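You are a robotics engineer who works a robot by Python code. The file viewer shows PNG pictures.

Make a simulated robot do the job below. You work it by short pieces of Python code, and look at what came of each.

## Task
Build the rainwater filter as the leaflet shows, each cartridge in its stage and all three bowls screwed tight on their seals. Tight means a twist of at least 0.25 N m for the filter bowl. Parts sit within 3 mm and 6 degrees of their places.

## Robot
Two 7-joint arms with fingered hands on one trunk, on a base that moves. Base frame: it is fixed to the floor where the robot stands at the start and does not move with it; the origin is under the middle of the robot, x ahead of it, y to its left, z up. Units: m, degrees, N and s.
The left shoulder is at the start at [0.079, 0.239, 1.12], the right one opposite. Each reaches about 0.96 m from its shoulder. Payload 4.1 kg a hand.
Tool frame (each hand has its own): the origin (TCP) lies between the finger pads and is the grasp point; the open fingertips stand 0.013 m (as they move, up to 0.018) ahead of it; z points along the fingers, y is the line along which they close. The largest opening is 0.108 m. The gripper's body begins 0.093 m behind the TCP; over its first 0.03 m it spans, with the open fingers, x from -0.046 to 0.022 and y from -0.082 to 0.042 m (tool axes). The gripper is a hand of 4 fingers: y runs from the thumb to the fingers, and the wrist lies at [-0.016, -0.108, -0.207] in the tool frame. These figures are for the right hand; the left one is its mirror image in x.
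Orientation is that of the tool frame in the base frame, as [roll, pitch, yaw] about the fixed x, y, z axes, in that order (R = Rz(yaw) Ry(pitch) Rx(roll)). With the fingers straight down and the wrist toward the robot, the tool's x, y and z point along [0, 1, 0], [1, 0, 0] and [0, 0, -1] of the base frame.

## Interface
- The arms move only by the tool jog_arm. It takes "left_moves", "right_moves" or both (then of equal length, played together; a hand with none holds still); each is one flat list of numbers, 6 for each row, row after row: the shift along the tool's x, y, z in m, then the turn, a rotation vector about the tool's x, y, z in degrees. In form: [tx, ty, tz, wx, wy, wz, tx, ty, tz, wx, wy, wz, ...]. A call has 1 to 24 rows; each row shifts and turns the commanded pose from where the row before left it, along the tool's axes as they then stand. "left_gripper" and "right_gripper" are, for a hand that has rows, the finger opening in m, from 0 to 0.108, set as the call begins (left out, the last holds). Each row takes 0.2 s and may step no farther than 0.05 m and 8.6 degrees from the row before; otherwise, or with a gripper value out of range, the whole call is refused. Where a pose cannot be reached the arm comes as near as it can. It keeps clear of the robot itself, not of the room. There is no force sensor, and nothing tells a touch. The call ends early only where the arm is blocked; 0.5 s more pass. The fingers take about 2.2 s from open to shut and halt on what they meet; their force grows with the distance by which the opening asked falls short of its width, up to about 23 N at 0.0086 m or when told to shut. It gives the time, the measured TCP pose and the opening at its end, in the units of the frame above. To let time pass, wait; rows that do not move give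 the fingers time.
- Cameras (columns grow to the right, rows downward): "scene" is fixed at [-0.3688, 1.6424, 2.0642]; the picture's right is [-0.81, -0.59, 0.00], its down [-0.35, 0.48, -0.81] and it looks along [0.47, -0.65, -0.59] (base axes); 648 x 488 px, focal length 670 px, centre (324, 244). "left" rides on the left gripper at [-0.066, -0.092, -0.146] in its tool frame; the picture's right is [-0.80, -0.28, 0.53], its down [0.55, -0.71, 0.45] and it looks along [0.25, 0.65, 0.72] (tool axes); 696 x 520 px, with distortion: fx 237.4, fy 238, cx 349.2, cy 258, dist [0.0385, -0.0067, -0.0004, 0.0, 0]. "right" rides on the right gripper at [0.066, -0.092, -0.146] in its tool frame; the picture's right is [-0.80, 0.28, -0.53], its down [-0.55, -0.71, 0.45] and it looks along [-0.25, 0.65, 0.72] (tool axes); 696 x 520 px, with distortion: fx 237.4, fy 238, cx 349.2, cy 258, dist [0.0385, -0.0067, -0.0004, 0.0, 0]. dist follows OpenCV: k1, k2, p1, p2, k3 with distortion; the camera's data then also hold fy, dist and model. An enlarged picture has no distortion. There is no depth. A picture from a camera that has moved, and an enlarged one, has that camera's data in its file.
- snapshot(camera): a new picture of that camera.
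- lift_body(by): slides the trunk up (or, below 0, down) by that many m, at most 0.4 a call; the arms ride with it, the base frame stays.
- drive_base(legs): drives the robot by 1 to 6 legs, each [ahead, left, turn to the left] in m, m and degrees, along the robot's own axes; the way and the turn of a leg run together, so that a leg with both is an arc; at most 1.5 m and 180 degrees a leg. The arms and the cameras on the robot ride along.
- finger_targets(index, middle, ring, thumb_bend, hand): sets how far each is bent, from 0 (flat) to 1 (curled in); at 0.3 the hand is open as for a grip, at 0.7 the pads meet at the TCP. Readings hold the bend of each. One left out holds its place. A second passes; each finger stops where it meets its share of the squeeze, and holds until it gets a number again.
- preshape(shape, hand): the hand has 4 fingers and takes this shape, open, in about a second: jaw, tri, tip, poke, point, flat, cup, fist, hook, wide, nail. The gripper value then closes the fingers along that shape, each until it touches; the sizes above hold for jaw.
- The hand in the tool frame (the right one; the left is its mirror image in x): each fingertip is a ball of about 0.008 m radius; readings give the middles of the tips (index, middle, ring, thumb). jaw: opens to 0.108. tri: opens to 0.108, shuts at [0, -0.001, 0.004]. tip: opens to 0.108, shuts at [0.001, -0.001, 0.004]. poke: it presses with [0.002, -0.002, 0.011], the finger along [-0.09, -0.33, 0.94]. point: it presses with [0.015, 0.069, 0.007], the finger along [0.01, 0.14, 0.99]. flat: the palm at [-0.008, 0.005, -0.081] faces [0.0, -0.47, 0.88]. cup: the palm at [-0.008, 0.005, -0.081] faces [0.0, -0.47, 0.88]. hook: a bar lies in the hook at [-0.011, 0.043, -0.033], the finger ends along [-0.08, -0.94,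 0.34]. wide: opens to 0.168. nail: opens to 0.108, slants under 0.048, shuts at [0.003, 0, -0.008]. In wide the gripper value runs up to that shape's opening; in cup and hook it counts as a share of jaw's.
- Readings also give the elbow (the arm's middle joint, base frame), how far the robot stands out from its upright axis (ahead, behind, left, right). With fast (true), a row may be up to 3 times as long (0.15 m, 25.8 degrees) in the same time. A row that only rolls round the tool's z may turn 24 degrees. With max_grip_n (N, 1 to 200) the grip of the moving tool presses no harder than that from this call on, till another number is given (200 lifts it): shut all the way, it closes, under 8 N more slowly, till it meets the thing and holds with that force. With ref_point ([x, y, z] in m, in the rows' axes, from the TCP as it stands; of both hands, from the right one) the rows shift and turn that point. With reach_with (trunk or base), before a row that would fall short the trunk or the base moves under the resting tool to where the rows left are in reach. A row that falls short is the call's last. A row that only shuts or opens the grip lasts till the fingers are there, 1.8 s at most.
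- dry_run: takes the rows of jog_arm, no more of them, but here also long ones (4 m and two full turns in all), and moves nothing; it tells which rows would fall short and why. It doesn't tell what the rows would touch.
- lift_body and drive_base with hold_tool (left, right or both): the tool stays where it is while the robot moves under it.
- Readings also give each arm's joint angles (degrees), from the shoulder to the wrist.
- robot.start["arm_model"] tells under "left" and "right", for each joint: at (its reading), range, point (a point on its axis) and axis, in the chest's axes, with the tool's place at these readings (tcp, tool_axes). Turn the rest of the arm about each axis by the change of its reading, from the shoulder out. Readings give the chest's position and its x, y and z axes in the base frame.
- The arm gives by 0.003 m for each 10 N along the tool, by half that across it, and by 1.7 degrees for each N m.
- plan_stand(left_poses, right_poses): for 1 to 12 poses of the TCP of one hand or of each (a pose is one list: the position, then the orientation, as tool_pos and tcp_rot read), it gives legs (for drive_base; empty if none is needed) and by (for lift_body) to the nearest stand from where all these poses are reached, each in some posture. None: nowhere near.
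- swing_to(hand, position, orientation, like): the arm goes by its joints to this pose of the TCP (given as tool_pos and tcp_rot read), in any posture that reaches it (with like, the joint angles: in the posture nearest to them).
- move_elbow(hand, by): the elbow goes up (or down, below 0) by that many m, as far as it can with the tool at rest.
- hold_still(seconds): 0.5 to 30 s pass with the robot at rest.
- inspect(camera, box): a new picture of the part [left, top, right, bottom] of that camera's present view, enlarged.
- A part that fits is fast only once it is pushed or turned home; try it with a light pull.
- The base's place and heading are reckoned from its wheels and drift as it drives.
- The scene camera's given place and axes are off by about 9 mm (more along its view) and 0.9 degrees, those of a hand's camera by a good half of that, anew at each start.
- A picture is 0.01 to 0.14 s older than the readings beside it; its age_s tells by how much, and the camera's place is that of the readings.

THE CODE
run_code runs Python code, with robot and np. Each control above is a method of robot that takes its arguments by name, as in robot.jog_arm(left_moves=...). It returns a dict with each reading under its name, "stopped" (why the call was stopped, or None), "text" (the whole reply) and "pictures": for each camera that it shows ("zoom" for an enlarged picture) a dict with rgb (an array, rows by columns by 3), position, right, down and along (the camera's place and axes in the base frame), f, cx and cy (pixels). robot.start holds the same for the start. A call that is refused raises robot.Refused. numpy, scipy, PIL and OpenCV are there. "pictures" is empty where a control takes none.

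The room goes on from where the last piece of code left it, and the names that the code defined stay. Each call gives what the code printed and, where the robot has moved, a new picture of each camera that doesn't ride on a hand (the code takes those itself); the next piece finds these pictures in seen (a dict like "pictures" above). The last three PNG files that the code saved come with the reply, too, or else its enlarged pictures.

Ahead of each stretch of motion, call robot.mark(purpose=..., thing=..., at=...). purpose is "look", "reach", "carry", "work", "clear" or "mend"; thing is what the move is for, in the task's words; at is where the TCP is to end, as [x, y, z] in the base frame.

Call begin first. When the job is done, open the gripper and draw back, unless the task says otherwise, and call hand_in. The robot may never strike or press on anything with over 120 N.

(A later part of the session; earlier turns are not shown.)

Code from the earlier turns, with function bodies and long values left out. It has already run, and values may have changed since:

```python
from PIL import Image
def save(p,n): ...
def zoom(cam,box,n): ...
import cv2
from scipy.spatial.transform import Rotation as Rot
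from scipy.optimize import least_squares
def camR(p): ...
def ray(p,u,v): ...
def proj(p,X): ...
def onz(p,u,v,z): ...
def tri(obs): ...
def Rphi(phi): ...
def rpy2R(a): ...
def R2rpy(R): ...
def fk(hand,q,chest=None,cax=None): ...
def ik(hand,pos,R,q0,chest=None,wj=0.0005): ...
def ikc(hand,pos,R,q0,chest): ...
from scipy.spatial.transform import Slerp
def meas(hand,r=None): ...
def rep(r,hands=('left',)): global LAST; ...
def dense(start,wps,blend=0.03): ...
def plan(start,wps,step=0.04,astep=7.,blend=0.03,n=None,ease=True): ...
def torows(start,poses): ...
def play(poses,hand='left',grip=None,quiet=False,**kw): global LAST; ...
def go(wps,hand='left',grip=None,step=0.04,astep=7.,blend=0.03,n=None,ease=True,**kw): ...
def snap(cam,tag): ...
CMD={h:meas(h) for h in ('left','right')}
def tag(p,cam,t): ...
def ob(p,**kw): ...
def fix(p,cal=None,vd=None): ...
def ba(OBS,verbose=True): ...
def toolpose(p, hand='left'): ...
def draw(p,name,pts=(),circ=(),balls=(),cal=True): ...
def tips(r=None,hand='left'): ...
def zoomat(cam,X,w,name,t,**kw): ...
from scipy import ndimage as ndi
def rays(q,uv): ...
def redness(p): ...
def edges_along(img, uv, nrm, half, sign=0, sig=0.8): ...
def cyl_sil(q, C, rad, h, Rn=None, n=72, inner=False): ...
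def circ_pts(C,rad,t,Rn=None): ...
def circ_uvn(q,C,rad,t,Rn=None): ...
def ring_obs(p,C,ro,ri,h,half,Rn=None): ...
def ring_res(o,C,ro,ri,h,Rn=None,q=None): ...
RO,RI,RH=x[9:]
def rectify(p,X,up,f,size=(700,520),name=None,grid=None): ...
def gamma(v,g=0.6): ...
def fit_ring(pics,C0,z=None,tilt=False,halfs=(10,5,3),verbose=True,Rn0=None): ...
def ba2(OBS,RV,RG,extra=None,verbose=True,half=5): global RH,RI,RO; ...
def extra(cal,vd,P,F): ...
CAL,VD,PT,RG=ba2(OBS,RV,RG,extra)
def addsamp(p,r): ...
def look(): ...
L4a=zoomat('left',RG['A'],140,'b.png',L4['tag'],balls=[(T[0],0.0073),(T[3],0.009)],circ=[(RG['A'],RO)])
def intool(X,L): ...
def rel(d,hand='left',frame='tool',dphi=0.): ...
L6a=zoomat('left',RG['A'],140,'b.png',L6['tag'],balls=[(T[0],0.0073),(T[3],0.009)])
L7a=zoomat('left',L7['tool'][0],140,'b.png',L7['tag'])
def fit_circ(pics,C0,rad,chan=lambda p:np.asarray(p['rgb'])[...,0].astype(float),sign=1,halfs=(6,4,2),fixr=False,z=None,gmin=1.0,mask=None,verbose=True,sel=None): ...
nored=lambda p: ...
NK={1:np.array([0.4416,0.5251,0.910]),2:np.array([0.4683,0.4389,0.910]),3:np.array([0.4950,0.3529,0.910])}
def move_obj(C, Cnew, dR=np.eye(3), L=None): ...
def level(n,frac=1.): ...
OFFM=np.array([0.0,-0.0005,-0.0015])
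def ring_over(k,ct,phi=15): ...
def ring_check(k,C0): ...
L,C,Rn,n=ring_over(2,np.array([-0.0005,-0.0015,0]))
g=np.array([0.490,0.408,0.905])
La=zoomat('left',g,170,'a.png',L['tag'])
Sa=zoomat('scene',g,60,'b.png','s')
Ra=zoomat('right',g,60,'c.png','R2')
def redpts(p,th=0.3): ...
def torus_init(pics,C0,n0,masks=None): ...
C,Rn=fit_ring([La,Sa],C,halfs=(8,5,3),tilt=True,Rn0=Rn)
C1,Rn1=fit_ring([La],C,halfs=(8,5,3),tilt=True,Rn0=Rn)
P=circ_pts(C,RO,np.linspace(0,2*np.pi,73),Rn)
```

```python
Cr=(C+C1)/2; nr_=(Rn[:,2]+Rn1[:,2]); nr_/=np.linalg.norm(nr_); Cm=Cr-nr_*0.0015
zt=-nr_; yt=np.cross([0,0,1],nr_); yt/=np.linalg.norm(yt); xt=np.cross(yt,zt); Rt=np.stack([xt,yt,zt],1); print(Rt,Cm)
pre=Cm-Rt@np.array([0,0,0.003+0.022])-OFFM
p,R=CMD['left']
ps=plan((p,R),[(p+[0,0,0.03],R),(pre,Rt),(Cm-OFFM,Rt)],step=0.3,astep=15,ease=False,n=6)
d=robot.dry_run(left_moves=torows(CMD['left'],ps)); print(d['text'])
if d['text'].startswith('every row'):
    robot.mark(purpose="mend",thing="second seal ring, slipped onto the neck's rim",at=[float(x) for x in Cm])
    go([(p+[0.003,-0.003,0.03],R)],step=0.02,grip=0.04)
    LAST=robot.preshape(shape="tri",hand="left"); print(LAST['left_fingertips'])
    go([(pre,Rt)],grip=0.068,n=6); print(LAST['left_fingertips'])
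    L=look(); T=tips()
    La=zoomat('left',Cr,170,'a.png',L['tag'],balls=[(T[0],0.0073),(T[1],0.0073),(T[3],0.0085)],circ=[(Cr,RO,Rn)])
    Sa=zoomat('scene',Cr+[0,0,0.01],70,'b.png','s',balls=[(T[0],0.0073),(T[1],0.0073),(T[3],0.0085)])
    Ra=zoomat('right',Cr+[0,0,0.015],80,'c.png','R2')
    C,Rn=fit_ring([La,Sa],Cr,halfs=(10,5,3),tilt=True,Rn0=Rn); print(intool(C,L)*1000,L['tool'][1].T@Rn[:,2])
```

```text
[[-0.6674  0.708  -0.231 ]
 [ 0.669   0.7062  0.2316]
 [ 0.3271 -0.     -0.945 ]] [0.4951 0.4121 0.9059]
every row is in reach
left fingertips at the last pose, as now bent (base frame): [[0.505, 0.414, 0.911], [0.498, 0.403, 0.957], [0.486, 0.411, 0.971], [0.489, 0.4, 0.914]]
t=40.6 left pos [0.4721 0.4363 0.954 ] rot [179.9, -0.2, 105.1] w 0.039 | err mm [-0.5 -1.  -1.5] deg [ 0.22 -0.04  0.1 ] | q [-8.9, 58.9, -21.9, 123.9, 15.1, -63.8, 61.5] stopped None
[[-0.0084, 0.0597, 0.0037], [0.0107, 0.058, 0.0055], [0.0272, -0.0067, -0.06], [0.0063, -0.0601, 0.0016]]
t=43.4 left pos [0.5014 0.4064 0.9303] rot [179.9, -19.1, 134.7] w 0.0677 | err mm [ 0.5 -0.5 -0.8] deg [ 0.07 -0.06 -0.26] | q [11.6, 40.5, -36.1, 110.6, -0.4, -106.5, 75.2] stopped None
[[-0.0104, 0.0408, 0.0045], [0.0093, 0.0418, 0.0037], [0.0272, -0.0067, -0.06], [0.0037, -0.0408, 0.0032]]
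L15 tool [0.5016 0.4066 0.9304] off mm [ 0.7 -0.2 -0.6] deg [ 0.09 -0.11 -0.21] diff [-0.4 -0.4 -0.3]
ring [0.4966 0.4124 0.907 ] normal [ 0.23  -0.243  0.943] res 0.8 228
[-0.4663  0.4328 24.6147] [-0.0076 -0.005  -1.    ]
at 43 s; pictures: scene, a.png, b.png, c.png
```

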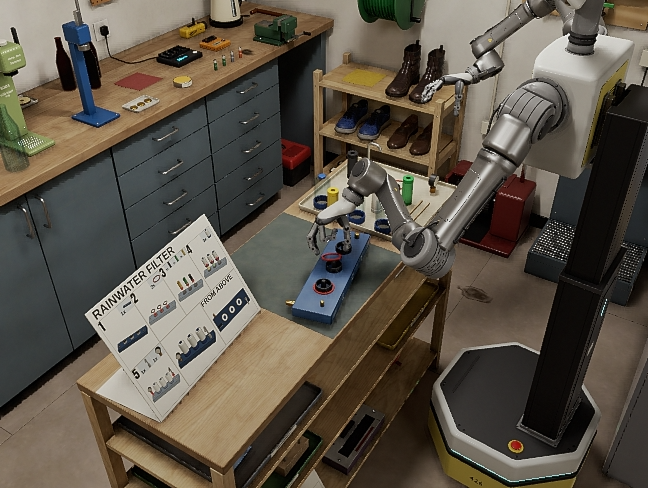

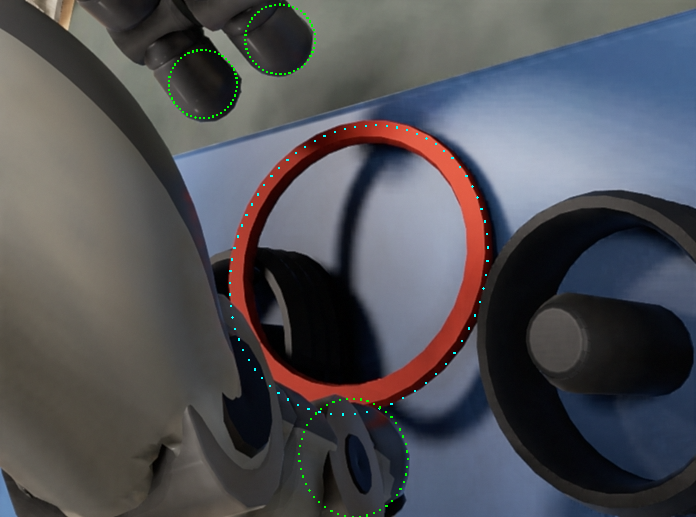

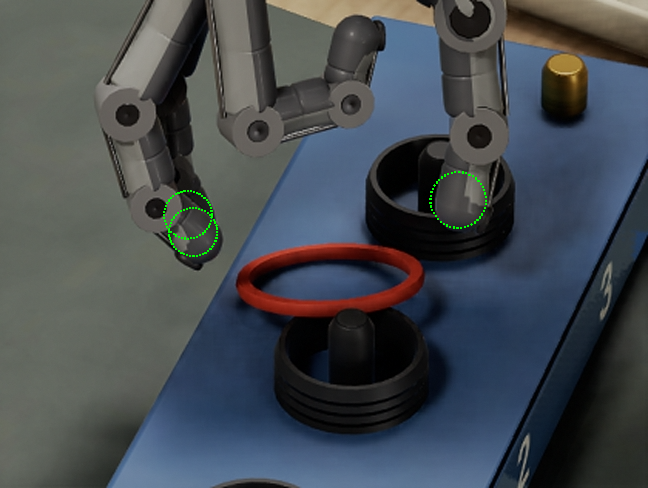

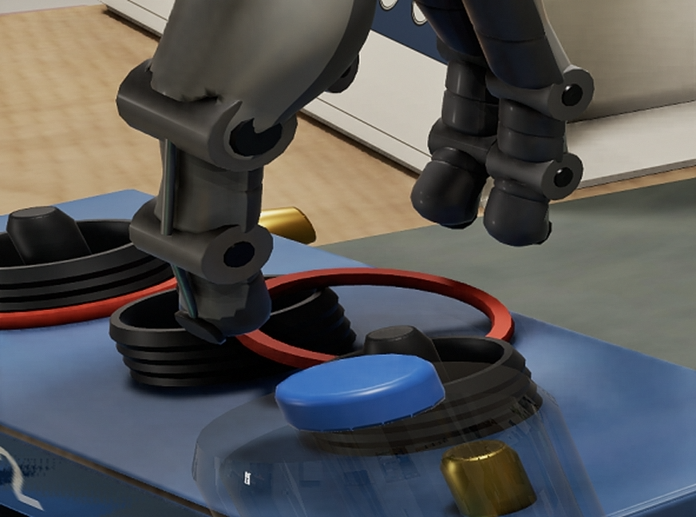

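```python
go([rel([-0.0007,-0.0007,0.0222])],step=0.008)
L=look(); La=zoomat('left',Cr,170,'a.png',L['tag']); Sa=zoomat('scene',Cr+[0,0,0.01],70,'b.png','s')
C,Rn=fit_ring([La,Sa],Cr,halfs=(10,5,3),tilt=True,Rn0=Rn); c=intool(C,L); print(c*1000,LAST['left_fingertips'])
go([rel([0,0,float(np.clip(c[2]-0.0022,-0.002,0.002))])],n=1,grip=0.0,max_grip_n=4); print(LAST['left_fingertips'])
L=look(); La=zoomat('left',Cr,170,'a.png',L['tag']); Sa=zoomat('scene',Cr+[0,0,0.01],70,'b.png','s'); Ra=zoomat('right',Cr+[0,0,0.005],70,'c.png','R2')
C,Rn=fit_ring([La,Sa],Cr,halfs=(10,5,3),tilt=True,Rn0=Rn); print(intool(C,L)*1000,L['tool'][1].T@Rn[:,2])
```

```text
t=44.7 left pos [0.4946 0.4105 0.9081] rot [179.8, -19.1, 134.8] w 0.0681 | err mm [-1.2 -0.5 -1.8] deg [ 0.14 -0.13 -0.19] | q [10.1, 40.2, -36.7, 108.3, -1.6, -103.2, 76.0] stopped None
L16 tool [0.4959 0.4103 0.9082] off mm [ 0.2 -0.7 -1.7] deg [ 0.07 -0.11 -0.2 ] diff [-2.7  0.4 -0.1]
ring [0.4959 0.4107 0.9064] normal [ 0.236 -0.231  0.944] res 1.18 229
[-0.3017  0.1876  1.7928] [[-0.0104, 0.0408, 0.0045], [0.0093, 0.0418, 0.0037], [0.0272, -0.0067, -0.06], [0.0037, -0.0408, 0.0032]]
t=46.2 left pos [0.4964 0.41   0.9085] rot [179.6, -19.1, 134.7] w 0.0535 | err mm [ 0.5 -0.9 -1.7] deg [ 0.27 -0.26 -0.36] | q [10.1, 40.2, -36.7, 108.4, -1.7, -103.3, 76.1] stopped None
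[[-0.0093, 0.0364, 0.004], [0.0094, 0.0339, 0.0047], [0.0266, -0.0064, -0.0649], [0.0026, -0.0349, 0.0032]]
L17 tool [0.4966 0.4101 0.9081] off mm [ 0.7 -0.9 -2.1] deg [ 0.17 -0.22 -0.35] diff [-0.4 -0.1  0.8]
ring [0.4974 0.4101 0.906 ] normal [ 0.23  -0.234  0.945] res 1.22 215
[-1.1898  0.5665  1.8554] [-0.0019  0.0044 -1.    ]
at 46 s; pictures: scene, a.png, b.png, c.png
```

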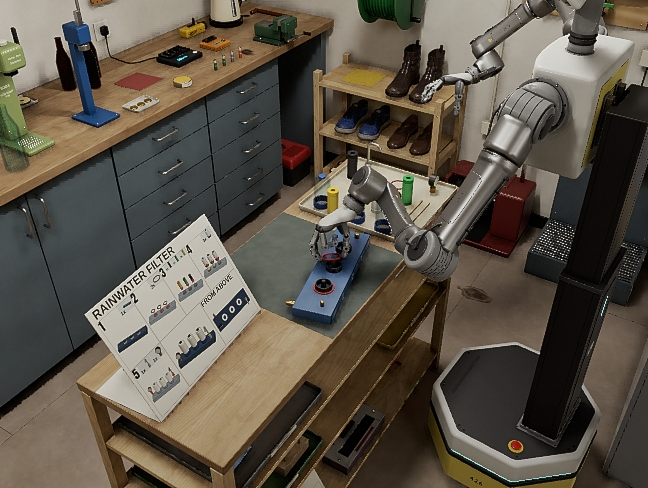

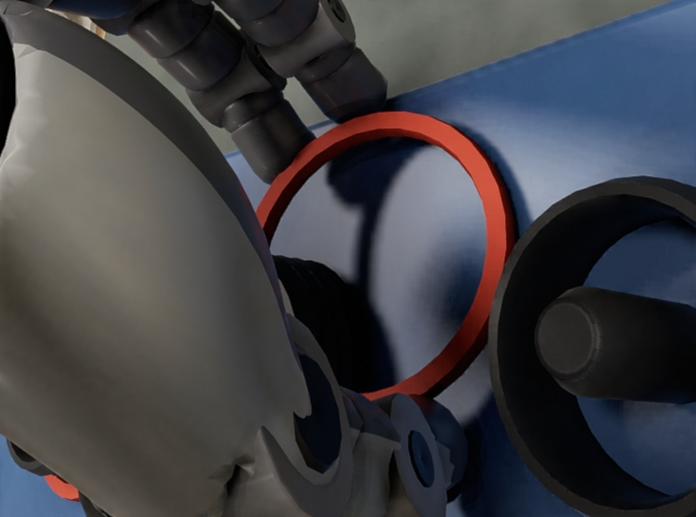

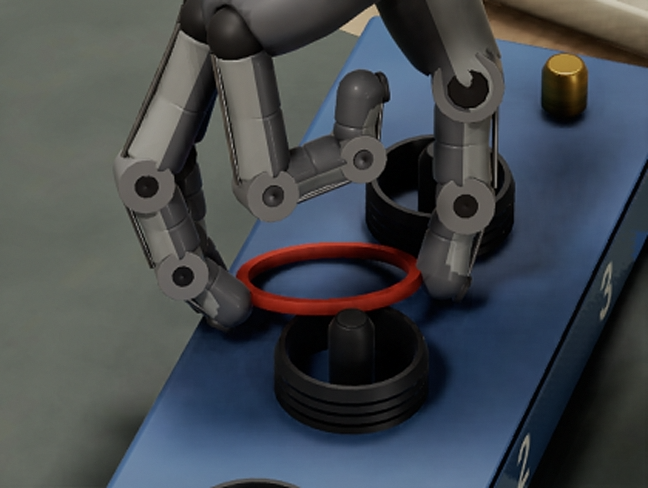

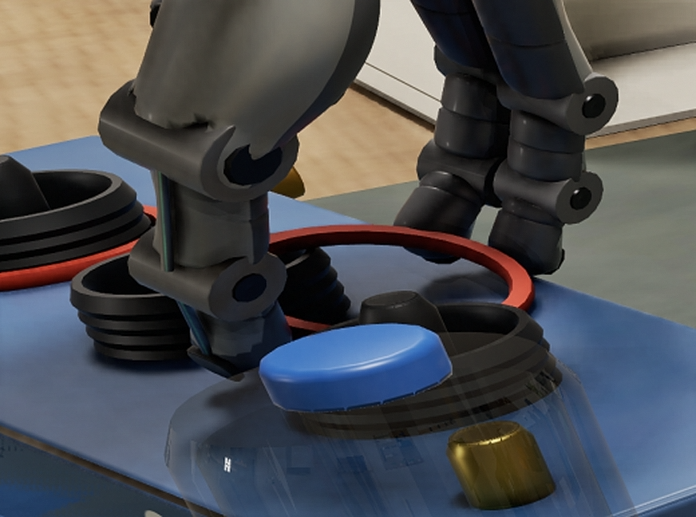

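```python
robot.mark(purpose="carry",thing="second seal ring",at=[0.4683,0.4389,0.904])
p,R=CMD['left']; Rg=Rphi(35); ct=np.array([-0.001,0.0005,0.0019]); tg=np.r_[NK[2][:2],0.926]-Rg@ct-OFFM
Rm=Slerp([0,1],Rot.from_matrix([R,Rg]))(0.3).as_matrix()
go([(np.r_[p[:2],0.943],Rm),(np.r_[tg[:2],0.943],Rg),(tg,Rg)],step=0.012,astep=4,blend=0.012)
print(LAST['left_fingertips'])
L,C,Rn,n=ring_check(2,np.r_[NK[2][:2],0.926])
```

```text
t=48.7 left pos [0.4682 0.4404 0.9273] rot [-179.9, -0.1, 125.1] w 0.0507 | err mm [ 0.9  0.5 -2.1] deg [0.02 0.14 0.1 ] | q [-7.0, 49.4, -23.2, 120.6, 4.9, -77.5, 74.8] stopped None
[[-0.0097, 0.0335, 0.0053], [0.0092, 0.0325, 0.0047], [0.0271, -0.0047, -0.0683], [0.0026, -0.0349, 0.0032]]
L18 tool [0.4683 0.4404 0.9278] off mm [ 0.9  0.5 -1.6] deg [0.06 0.14 0.11] diff [-0.1 -0.  -1. ]
ring [0.4689 0.4391 0.9259] normal [-0.033  0.034  0.999] res 0.95 183
in tool [-1.4759 -0.191   1.9415]
circ [0.4687 0.439  0.9114 0.0201] res 0.25 [51, 35]
ring-neck [ 0.2687  0.0821 14.5033] [ 0.6475  0.2057 15.8799]
at 49 s; pictures: scene, a.png, b.png
```

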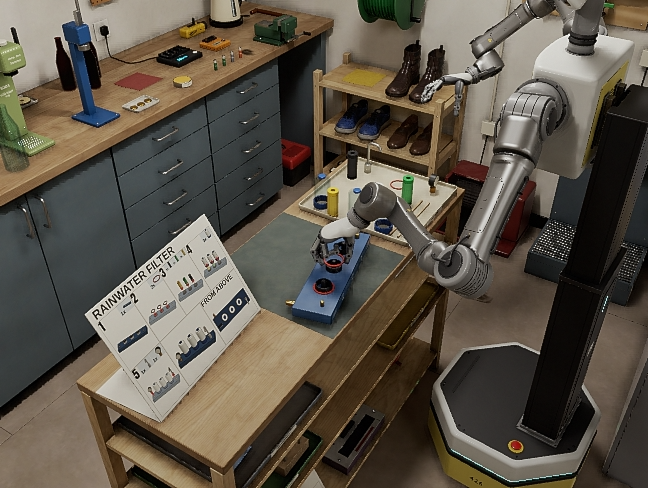

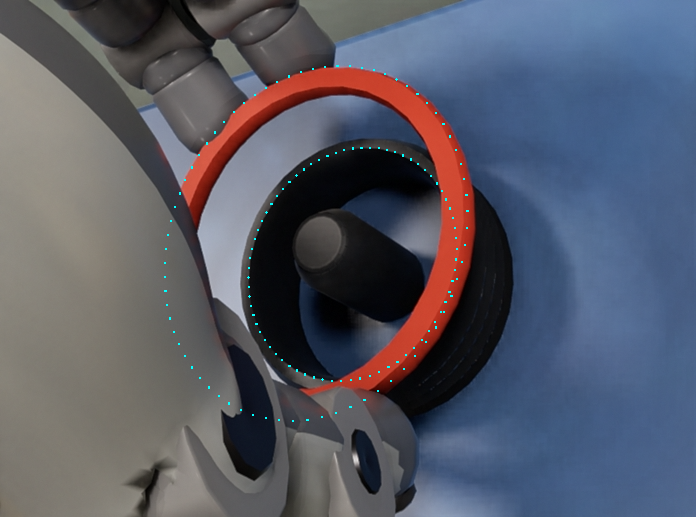

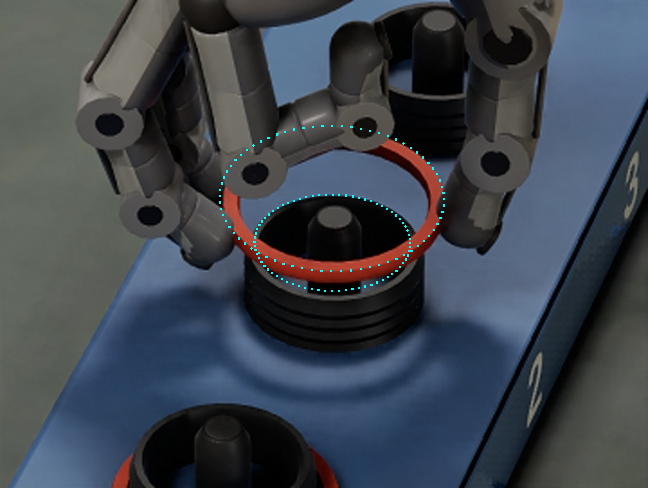

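```python
go([rel([-0.0004,0.0002,-0.0198],frame='base')],step=0.005)
L,C,Rn,n=ring_check(2,np.r_[NK[2][:2],0.906])
Ra=zoomat('right',NK[2],60,'c.png','R2')
```

```text
t=50.4 left pos [0.4675 0.4401 0.9085] rot [-180.0, -0.1, 125.1] w 0.0506 | err mm [ 0.6 -0.  -1.1] deg [0.08 0.06 0.1 ] | q [-7.2, 48.7, -24.7, 117.9, 3.2, -74.8, 75.7] stopped None
L19 tool [0.4677 0.4409 0.9082] off mm [ 0.8  0.7 -1.4] deg [0.1  0.11 0.11] diff [-0.4 -1.5  0.7]
ring [0.4683 0.4392 0.9068] normal [-0.051  0.038  0.998] res 1.02 150
in tool [-1.6776 -0.5008  1.3617]
circ [0.4688 0.4392 0.9103 0.0203] res 0.46 [54, 43]
ring-neck [-0.5414  0.0105 -3.5055] [-0.04    0.3059 -3.2116]
at 50 s; pictures: scene, a.png, b.png, c.png
```

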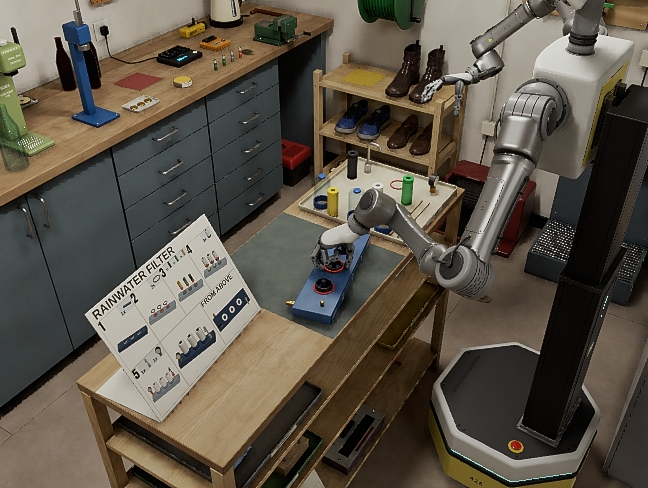

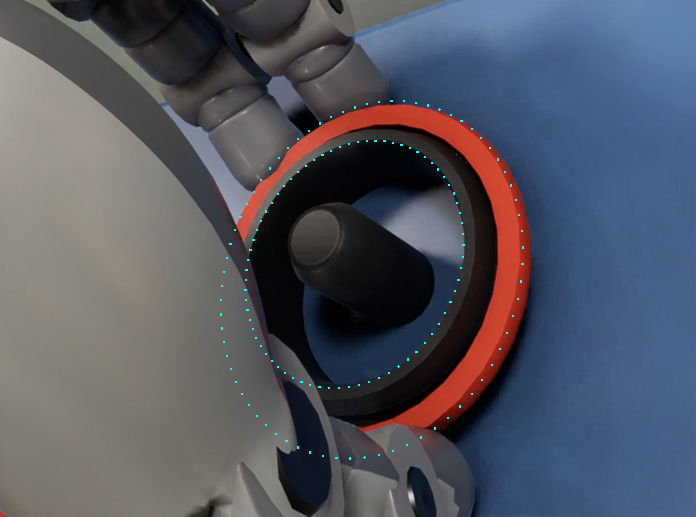

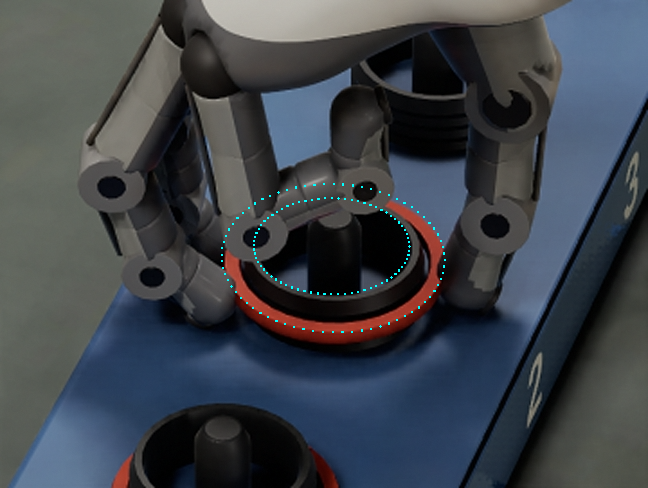

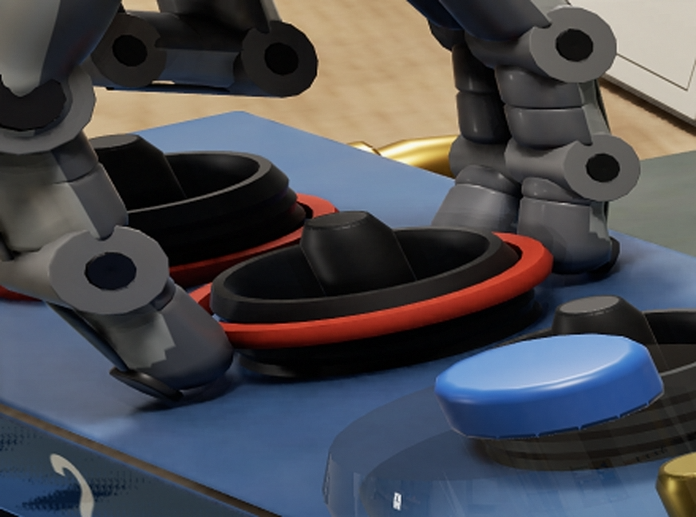

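```python
robot.mark(purpose="clear",thing="second seal ring",at=[0.468,0.44,0.96])
go([rel([0,0,0.0002],frame='base')],n=1,grip=0.068,quiet=True)
Sa=zoomat('scene',NK[2],60,'b.png','s'); Ra=zoomat('right',NK[2],60,'c.png','R2')
L=look(); La=zoomat('left',NK[2],150,'a.png',L['tag'])
C,Rn=fit_ring([La,Sa],np.r_[NK[2][:2],0.897],halfs=(12,6,3),tilt=True)
```

```text
L20 tool [0.468  0.4398 0.9082] off mm [ 1.1 -0.4 -1.6] deg [0.13 0.04 0.06] diff [-0.4  0.  -0. ]
ring [0.4683 0.4383 0.8985] normal [-0.019  0.078  0.997] res 1.23 159
at 53 s; pictures: scene, b.png, c.png, a.png
```

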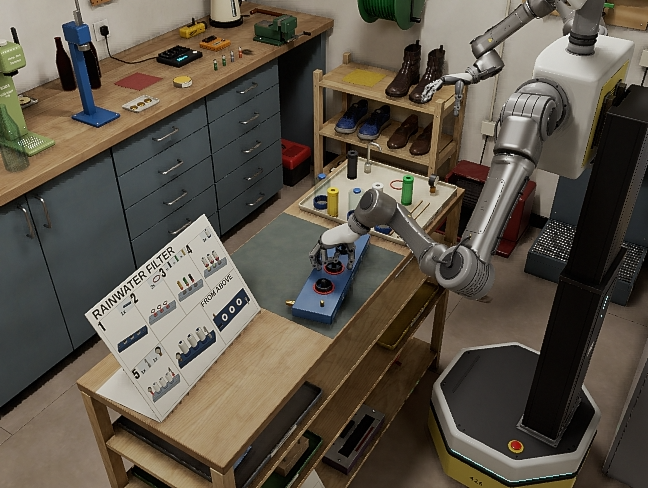

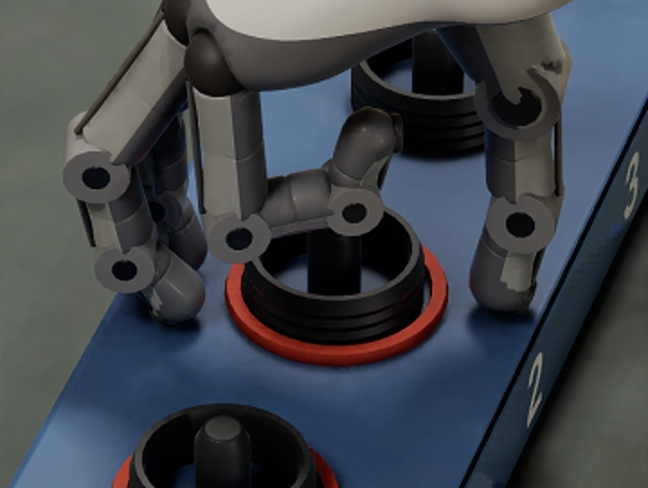

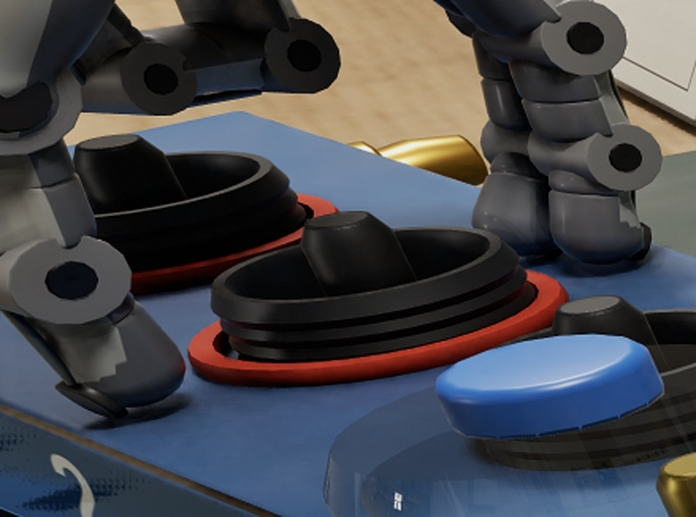

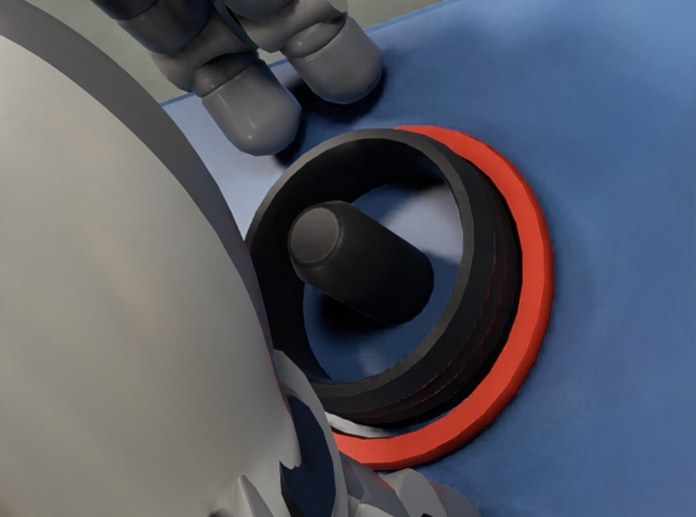

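```python
robot.mark(purpose="reach",thing="third seal ring",at=[0.5728,-0.0928,0.868])
p,R=CMD['left']; Rg=Rphi(25); OFFT=np.array([-0.0003,-0.0008,-0.0028]); tg=np.r_[RG['C'][:2],0.878]-Rg@np.array([0.001,0.0,0])-OFFT
go([(np.r_[p[:2],1.03],R),(np.r_[tg[:2]+[-0.003,0.01],1.03],Rg),(np.r_[tg[:2],0.99],Rg)],blend=[0.06,0.03])
LAST=robot.preshape(shape="nail",hand="left")
go([(tg,Rg)],grip=0.053,step=0.025,max_grip_n=200); print(LAST['left_fingertips'])
L=look(); T=tips()
La=zoomat('left',RG['C'],140,'a.png',L['tag'],balls=[(T[0],0.0073),(T[3],0.0085)],circ=[(RG['C'],RO)])
C,_=fit_ring([La],RG['C'],halfs=(16,8,3)); print(intool(C,L)*1000)
C2,_=fit_ring([La],RG['C'],z=0.8676,halfs=(16,8,3)); print(intool(C2,L)*1000)
Sa=zoomat('scene',(NK[1]+NK[2])/2,80,'b.png','s',circ=[(np.r_[NK[k][:2],0.8965],RO) for k in (1,2)])
Ra=zoomat('right',RG['C']+[0,0,0.01],110,'c.png','R2')
```

```text
t=57.6 left pos [ 0.5715 -0.0939  0.9884] rot [179.9, -0.1, 114.8] w 0.0698 | err mm [-2.  -1.  -1.6] deg [ 0.13 -0.05 -0.2 ] | q [62.3, 10.9, -84.0, 95.7, 28.9, -103.8, 120.4] stopped None
t=60.2 left pos [ 0.5734 -0.0949  0.8782] rot [179.9, -0.1, 114.8] w 0.055 | err mm [-0.1 -2.  -2.6] deg [ 0.13 -0.05 -0.2 ] | q [56.6, 6.7, -92.0, 81.2, 23.5, -91.1, 122.3] stopped None
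[[-0.0011, 0.0321, -0.004], [0.0088, -0.0043, -0.052], [0.0269, -0.0072, -0.06], [0.0022, -0.0314, -0.0053]]
L21 tool [ 0.5728 -0.094   0.8781] off mm [-0.6 -1.1 -2.7] deg [ 0.1  -0.   -0.24] diff [ 1.1 -1.8  0.1]
ring [ 0.573  -0.0935  0.8682] normal [0. 0. 1.] res 0.28 94
[0.3654 0.3843 9.9464]
ring [ 0.5733 -0.0933  0.8676] normal [0. 0. 1.] res 0.26 94
[ 0.4858  0.7331 10.5396]
at 60 s; pictures: scene, a.png, b.png, c.png
```

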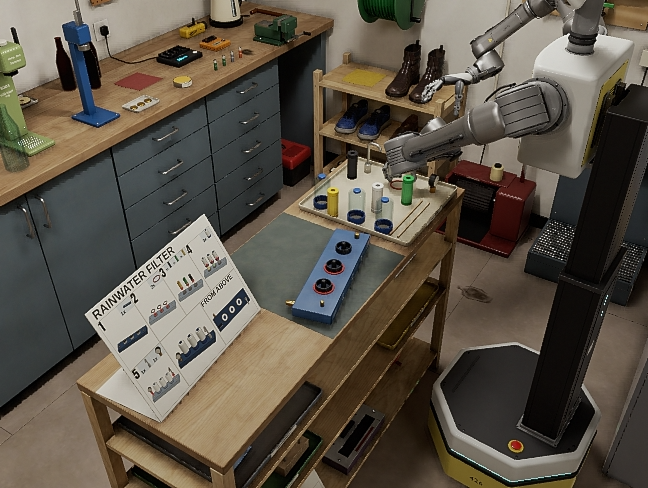

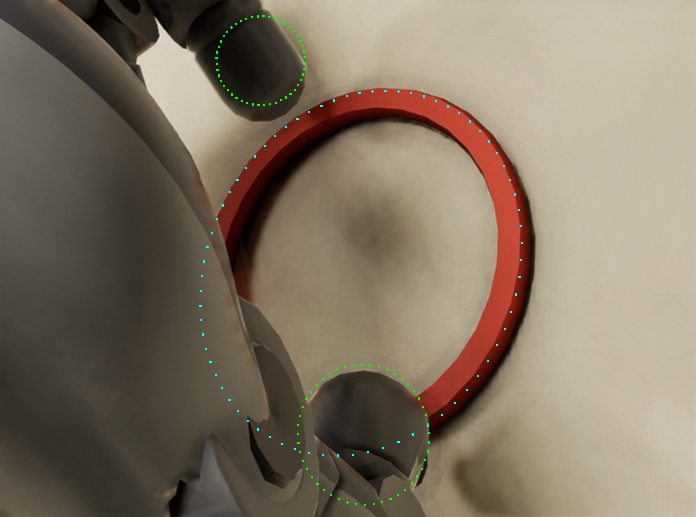

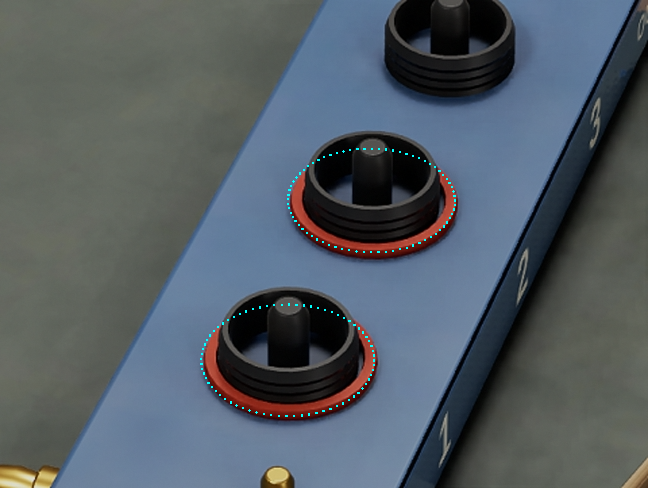

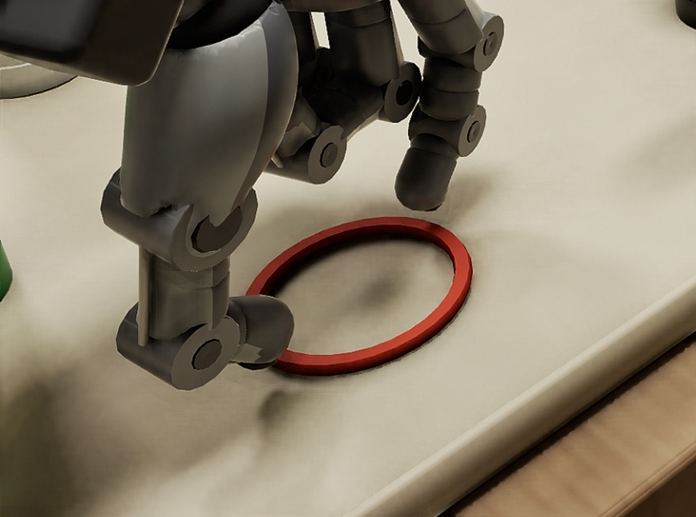

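```python
def onplane_tool(p,L,u,v,zt):
    o,d=ray(fix(p),u,v); P,R=L['tool']; o=R.T@(o-P); d=R.T@d; return (o+d*(zt-o[2])/d[2])*1000
def recenter(p,ref):
    M=np.array([[ref['f']/p['f'],0,ref['cx']-p['cx']*ref['f']/p['f']],[0,ref['f']/p['f'],ref['cy']-p['cy']*ref['f']/p['f']]]); return cv2.warpAffine(np.asarray(p['rgb']).astype(np.uint8),M,(696,517))
a=np.asarray(La['rgb']).astype(np.uint8); b=recenter(L4a,La); c=recenter(L6a,La)
G=lambda x:(255*(x/255.)**0.6).astype(np.uint8)
im=np.concatenate([G(x[:,180:480]) for x in (a,b,c)],1).copy()
for y in range(0,517,20): im[y,::4]=[0,255,0]
Image.fromarray(im).save('a.png')
```

```text
at 60 s; pictures: a.png
```

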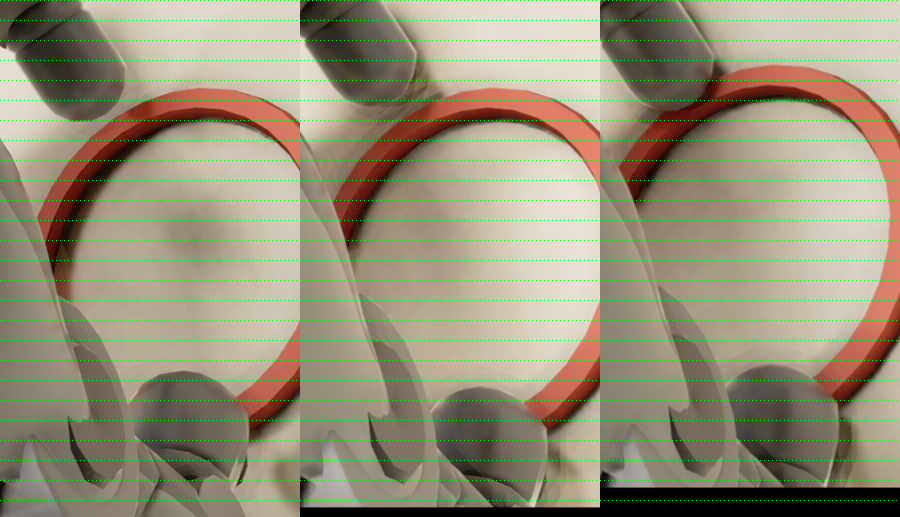

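```python
go([rel([-0.0003,0.0,0.003])],grip=0.058,n=3); print(LAST['left_fingertips'])
L=look(); T=tips()
La=zoomat('left',RG['C'],140,'a.png',L['tag'],balls=[(T[0],0.0073),(T[3],0.0085)],circ=[(RG['C'],RO)])
C,_=fit_ring([La],RG['C'],halfs=(16,8,3)); print(intool(C,L)*1000)
def cmp3(La,name='b.png'):
    a=np.asarray(La['rgb']).astype(np.uint8); b=recenter(L4a,La); c=recenter(L6a,La)
    im=np.concatenate([G(x[:,180:480]) for x in (a,b,c)],1).copy()
    for y in range(0,517,20): im[y,::4]=[0,255,0]
    Image.fromarray(im).save(name)
cmp3(La)
Ra=zoomat('right',RG['C']+[0,0,0.01],90,'c.png','R2')
```

```text
t=61.2 left pos [ 0.5725 -0.0931  0.8766] rot [179.9, -0.1, 114.8] w 0.0576 | err mm [-1.1  0.1 -1.2] deg [ 0.13 -0.05 -0.2 ] | q [56.4, 6.6, -92.1, 80.9, 23.4, -90.8, 122.3] stopped None
[[-0.0002, 0.0365, -0.003], [0.0084, -0.0043, -0.0506], [0.0269, -0.0072, -0.06], [0.0028, -0.0371, -0.0036]]
L22 tool [ 0.5731 -0.0924  0.8767] off mm [-0.5  0.8 -1.1] deg [ 0.13 -0.07 -0.28] diff [-1.1 -1.4 -0.1]
ring [ 0.573  -0.0923  0.8689] normal [0. 0. 1.] res 0.47 105
[ 0.1408 -0.0288  7.7777]
at 61 s; pictures: scene, a.png, b.png, c.png
```

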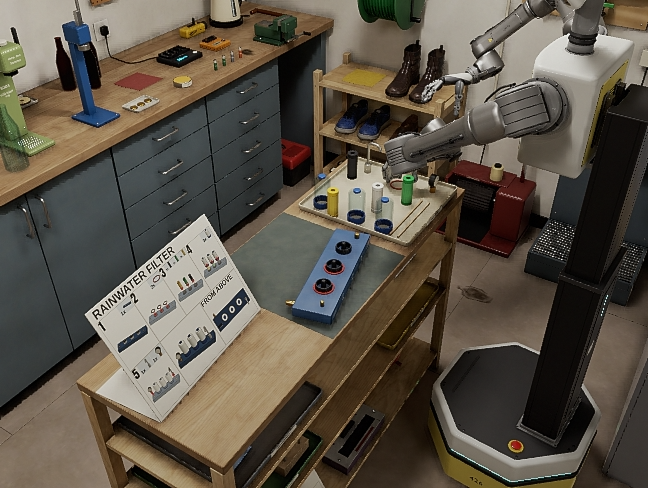

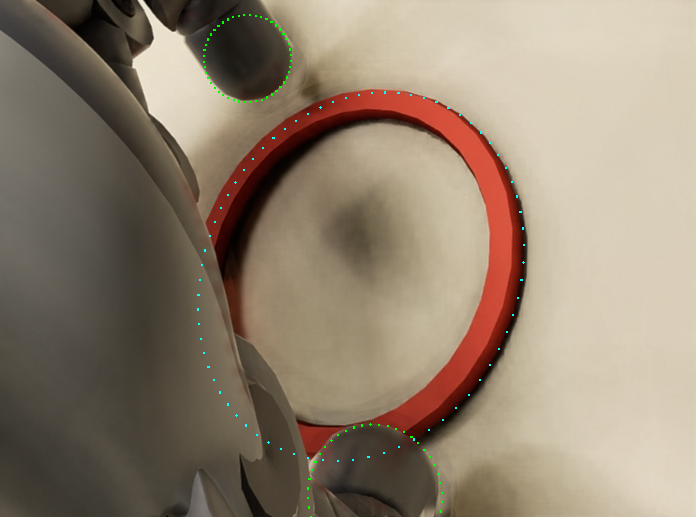

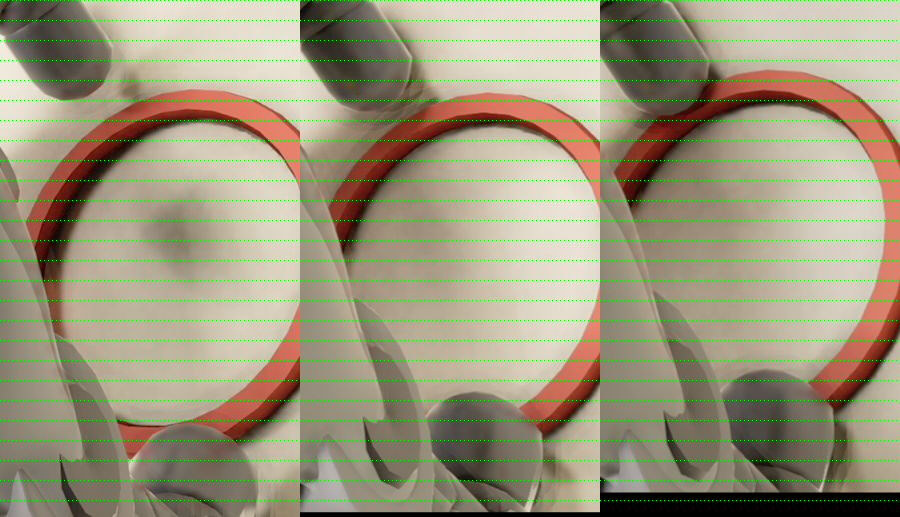

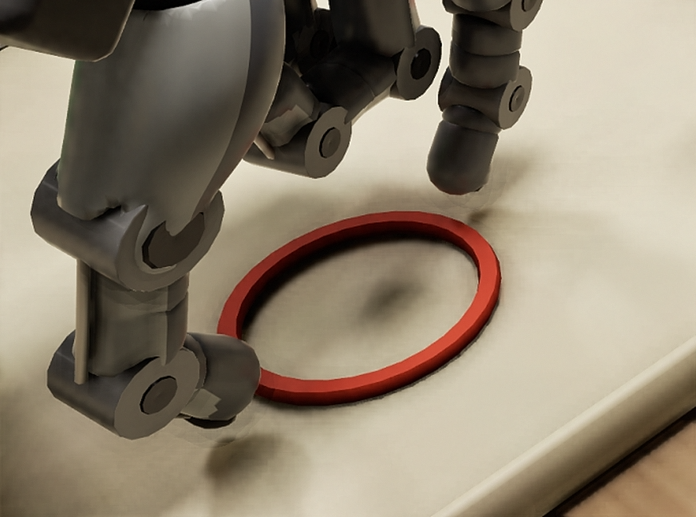

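```python
go([rel([-0.0008,0.0,0.0052])],n=2); print(LAST['left_fingertips'])
L=look(); La=zoomat('left',RG['C'],140,'a.png',L['tag']); C,_=fit_ring([La],RG['C'],halfs=(16,8,3)); c=intool(C,L); print(c*1000)
dz=float(np.clip(c[2]+0.0001,0.0005,0.003)); dx=float(np.clip(c[0]-0.0009,-0.001,0.001))
go([rel([dx,0,dz])],n=1,grip=0.0,max_grip_n=5); print(LAST['left_fingertips'])
L=look(); La=zoomat('left',RG['C'],140,'a.png',L['tag']); C,_=fit_ring([La],RG['C'],halfs=(16,8,3)); c=intool(C,L); print(c*1000)
cmp3(La); Ra=zoomat('right',RG['C']+[0,0,0.005],70,'c.png','R2')
```

```text
t=61.8 left pos [ 0.5735 -0.0941  0.8712] rot [179.9, -0.2, 114.8] w 0.0576 | err mm [-0.5 -0.2 -1.4] deg [ 0.22 -0.01 -0.2 ] | q [56.1, 6.2, -92.3, 79.9, 23.2, -90.3, 122.2] stopped None
[[-0.0002, 0.0365, -0.003], [0.0084, -0.0043, -0.0506], [0.0269, -0.0072, -0.06], [0.0028, -0.0371, -0.0036]]
L23 tool [ 0.5732 -0.0942  0.8713] off mm [-0.7 -0.3 -1.3] deg [ 0.19 -0.01 -0.21] diff [ 0.6  0.2 -0.3]
ring [ 0.5734 -0.0934  0.868 ] normal [0. 0. 1.] res 0.35 100
[0.6643 0.4665 3.3205]
t=62.5 left pos [ 0.5736 -0.0944  0.8669] rot [179.8, -0.1, 114.8] w 0.0502 | err mm [-0.5 -0.3 -2.7] deg [ 0.17 -0.14 -0.2 ] | q [55.9, 6.0, -92.5, 79.3, 22.9, -89.8, 122.3] stopped None
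[[0.0008, 0.0312, -0.0074], [0.0084, -0.0043, -0.0506], [0.0269, -0.0072, -0.06], [0.0017, -0.0322, -0.0094]]
L24 tool [ 0.5736 -0.094   0.8672] off mm [-0.4  0.1 -2.4] deg [ 0.17 -0.14 -0.23] diff [-0.  -0.7 -0.6]
ring [ 0.5723 -0.0934  0.8688] normal [0. 0. 1.] res 0.44 81
[ 1.0984 -0.9084 -1.6071]
at 62 s; pictures: scene, a.png, b.png, c.png
```

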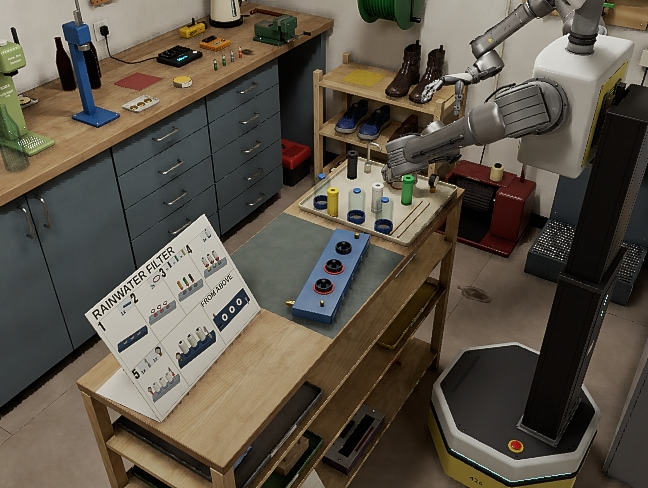

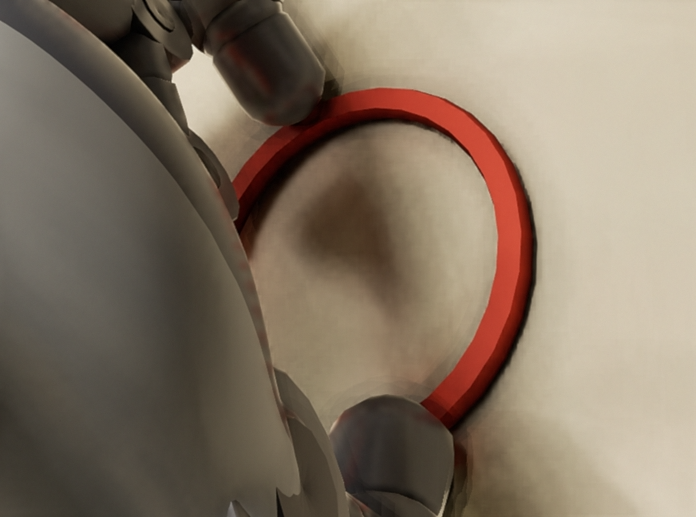

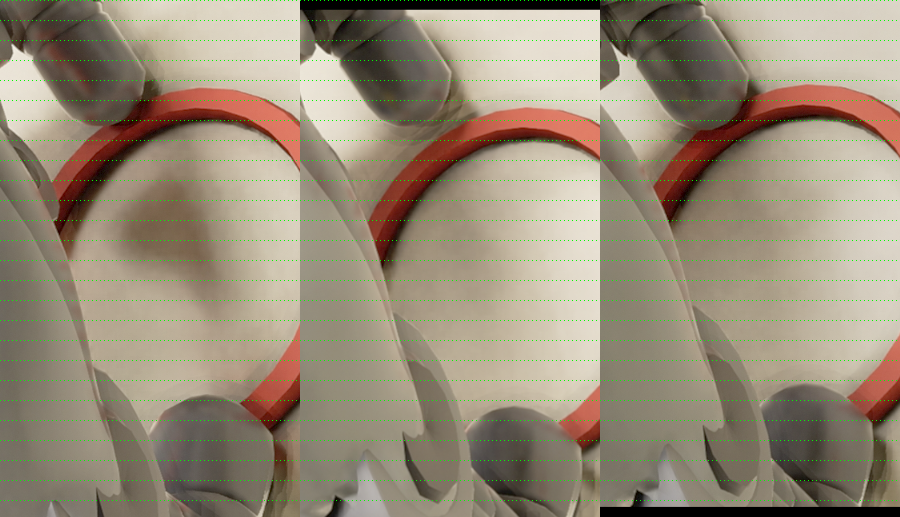

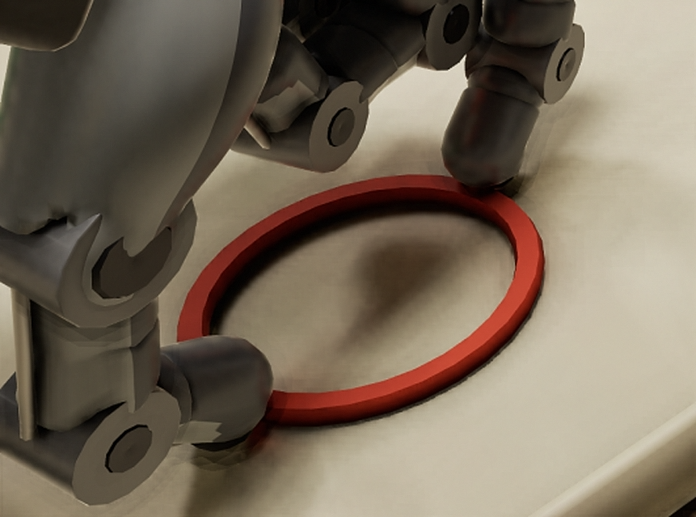

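```python
robot.mark(purpose="carry",thing="third seal ring",at=[0.495,0.353,0.90])
p,R=CMD['left']
play([(p,R),(p,R)]+[(p+[0,0,0.008*i],R) for i in (1,2,3)])
L=look(); print(LAST['left_fingertips'])
Ra=zoomat('right',L['tool'][0],60,'b.png','R2')
La=zoomat('left',L['tool'][0],140,'a.png',L['tag'])
C,Rn=fit_ring([La],L['tool'][0],halfs=(20,10,5,3),tilt=True); print(intool(C,L)*1000,L['tool'][1].T@Rn[:,2])
C,Rn=fit_ring([La],L['tool'][0],z=L['tool'][0][2],halfs=(20,10,5,3),tilt=True); print(intool(C,L)*1000,L['tool'][1].T@Rn[:,2])
Lprev=La
a=np.asarray(La['rgb']).astype(np.uint8); im=np.concatenate([G(x[:,200:560]) for x in (a,recenter(L7a,La))],1).copy()
for y in range(0,517,20): im[y,::4]=[0,255,0]
Image.fromarray(im).save('c.png')
```

```text
t=64.0 left pos [ 0.5743 -0.0967  0.8916] rot [179.9, -0.1, 114.8] w 0.0482 | err mm [ 0.2 -2.6 -2. ] deg [ 0.13 -0.05 -0.2 ] | q [57.4, 7.1, -91.3, 83.0, 24.3, -92.6, 122.2] stopped None
L25 tool [ 0.5738 -0.0959  0.8911] off mm [-0.2 -1.8 -2.5] deg [ 0.08 -0.08 -0.25] diff [ 0.9 -1.6  1. ]
[[-0.0003, 0.0289, -0.0089], [0.0085, -0.0027, -0.0629], [0.026, -0.0057, -0.0689], [0.0025, -0.0326, -0.0072]]
ring [ 0.5731 -0.0943  0.8877] normal [-0.006 -0.095  0.995] res 0.51 84
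[1.7478 0.0206 3.4612] [-0.0829 -0.0437 -0.9956]
ring [ 0.5717 -0.0959  0.8911] normal [ 0.022 -0.075  0.997] res 0.76 84
[ 0.8744 -1.9927 -0.0025] [-0.0771 -0.0094 -0.997 ]
at 64 s; pictures: scene, b.png, a.png, c.png
```

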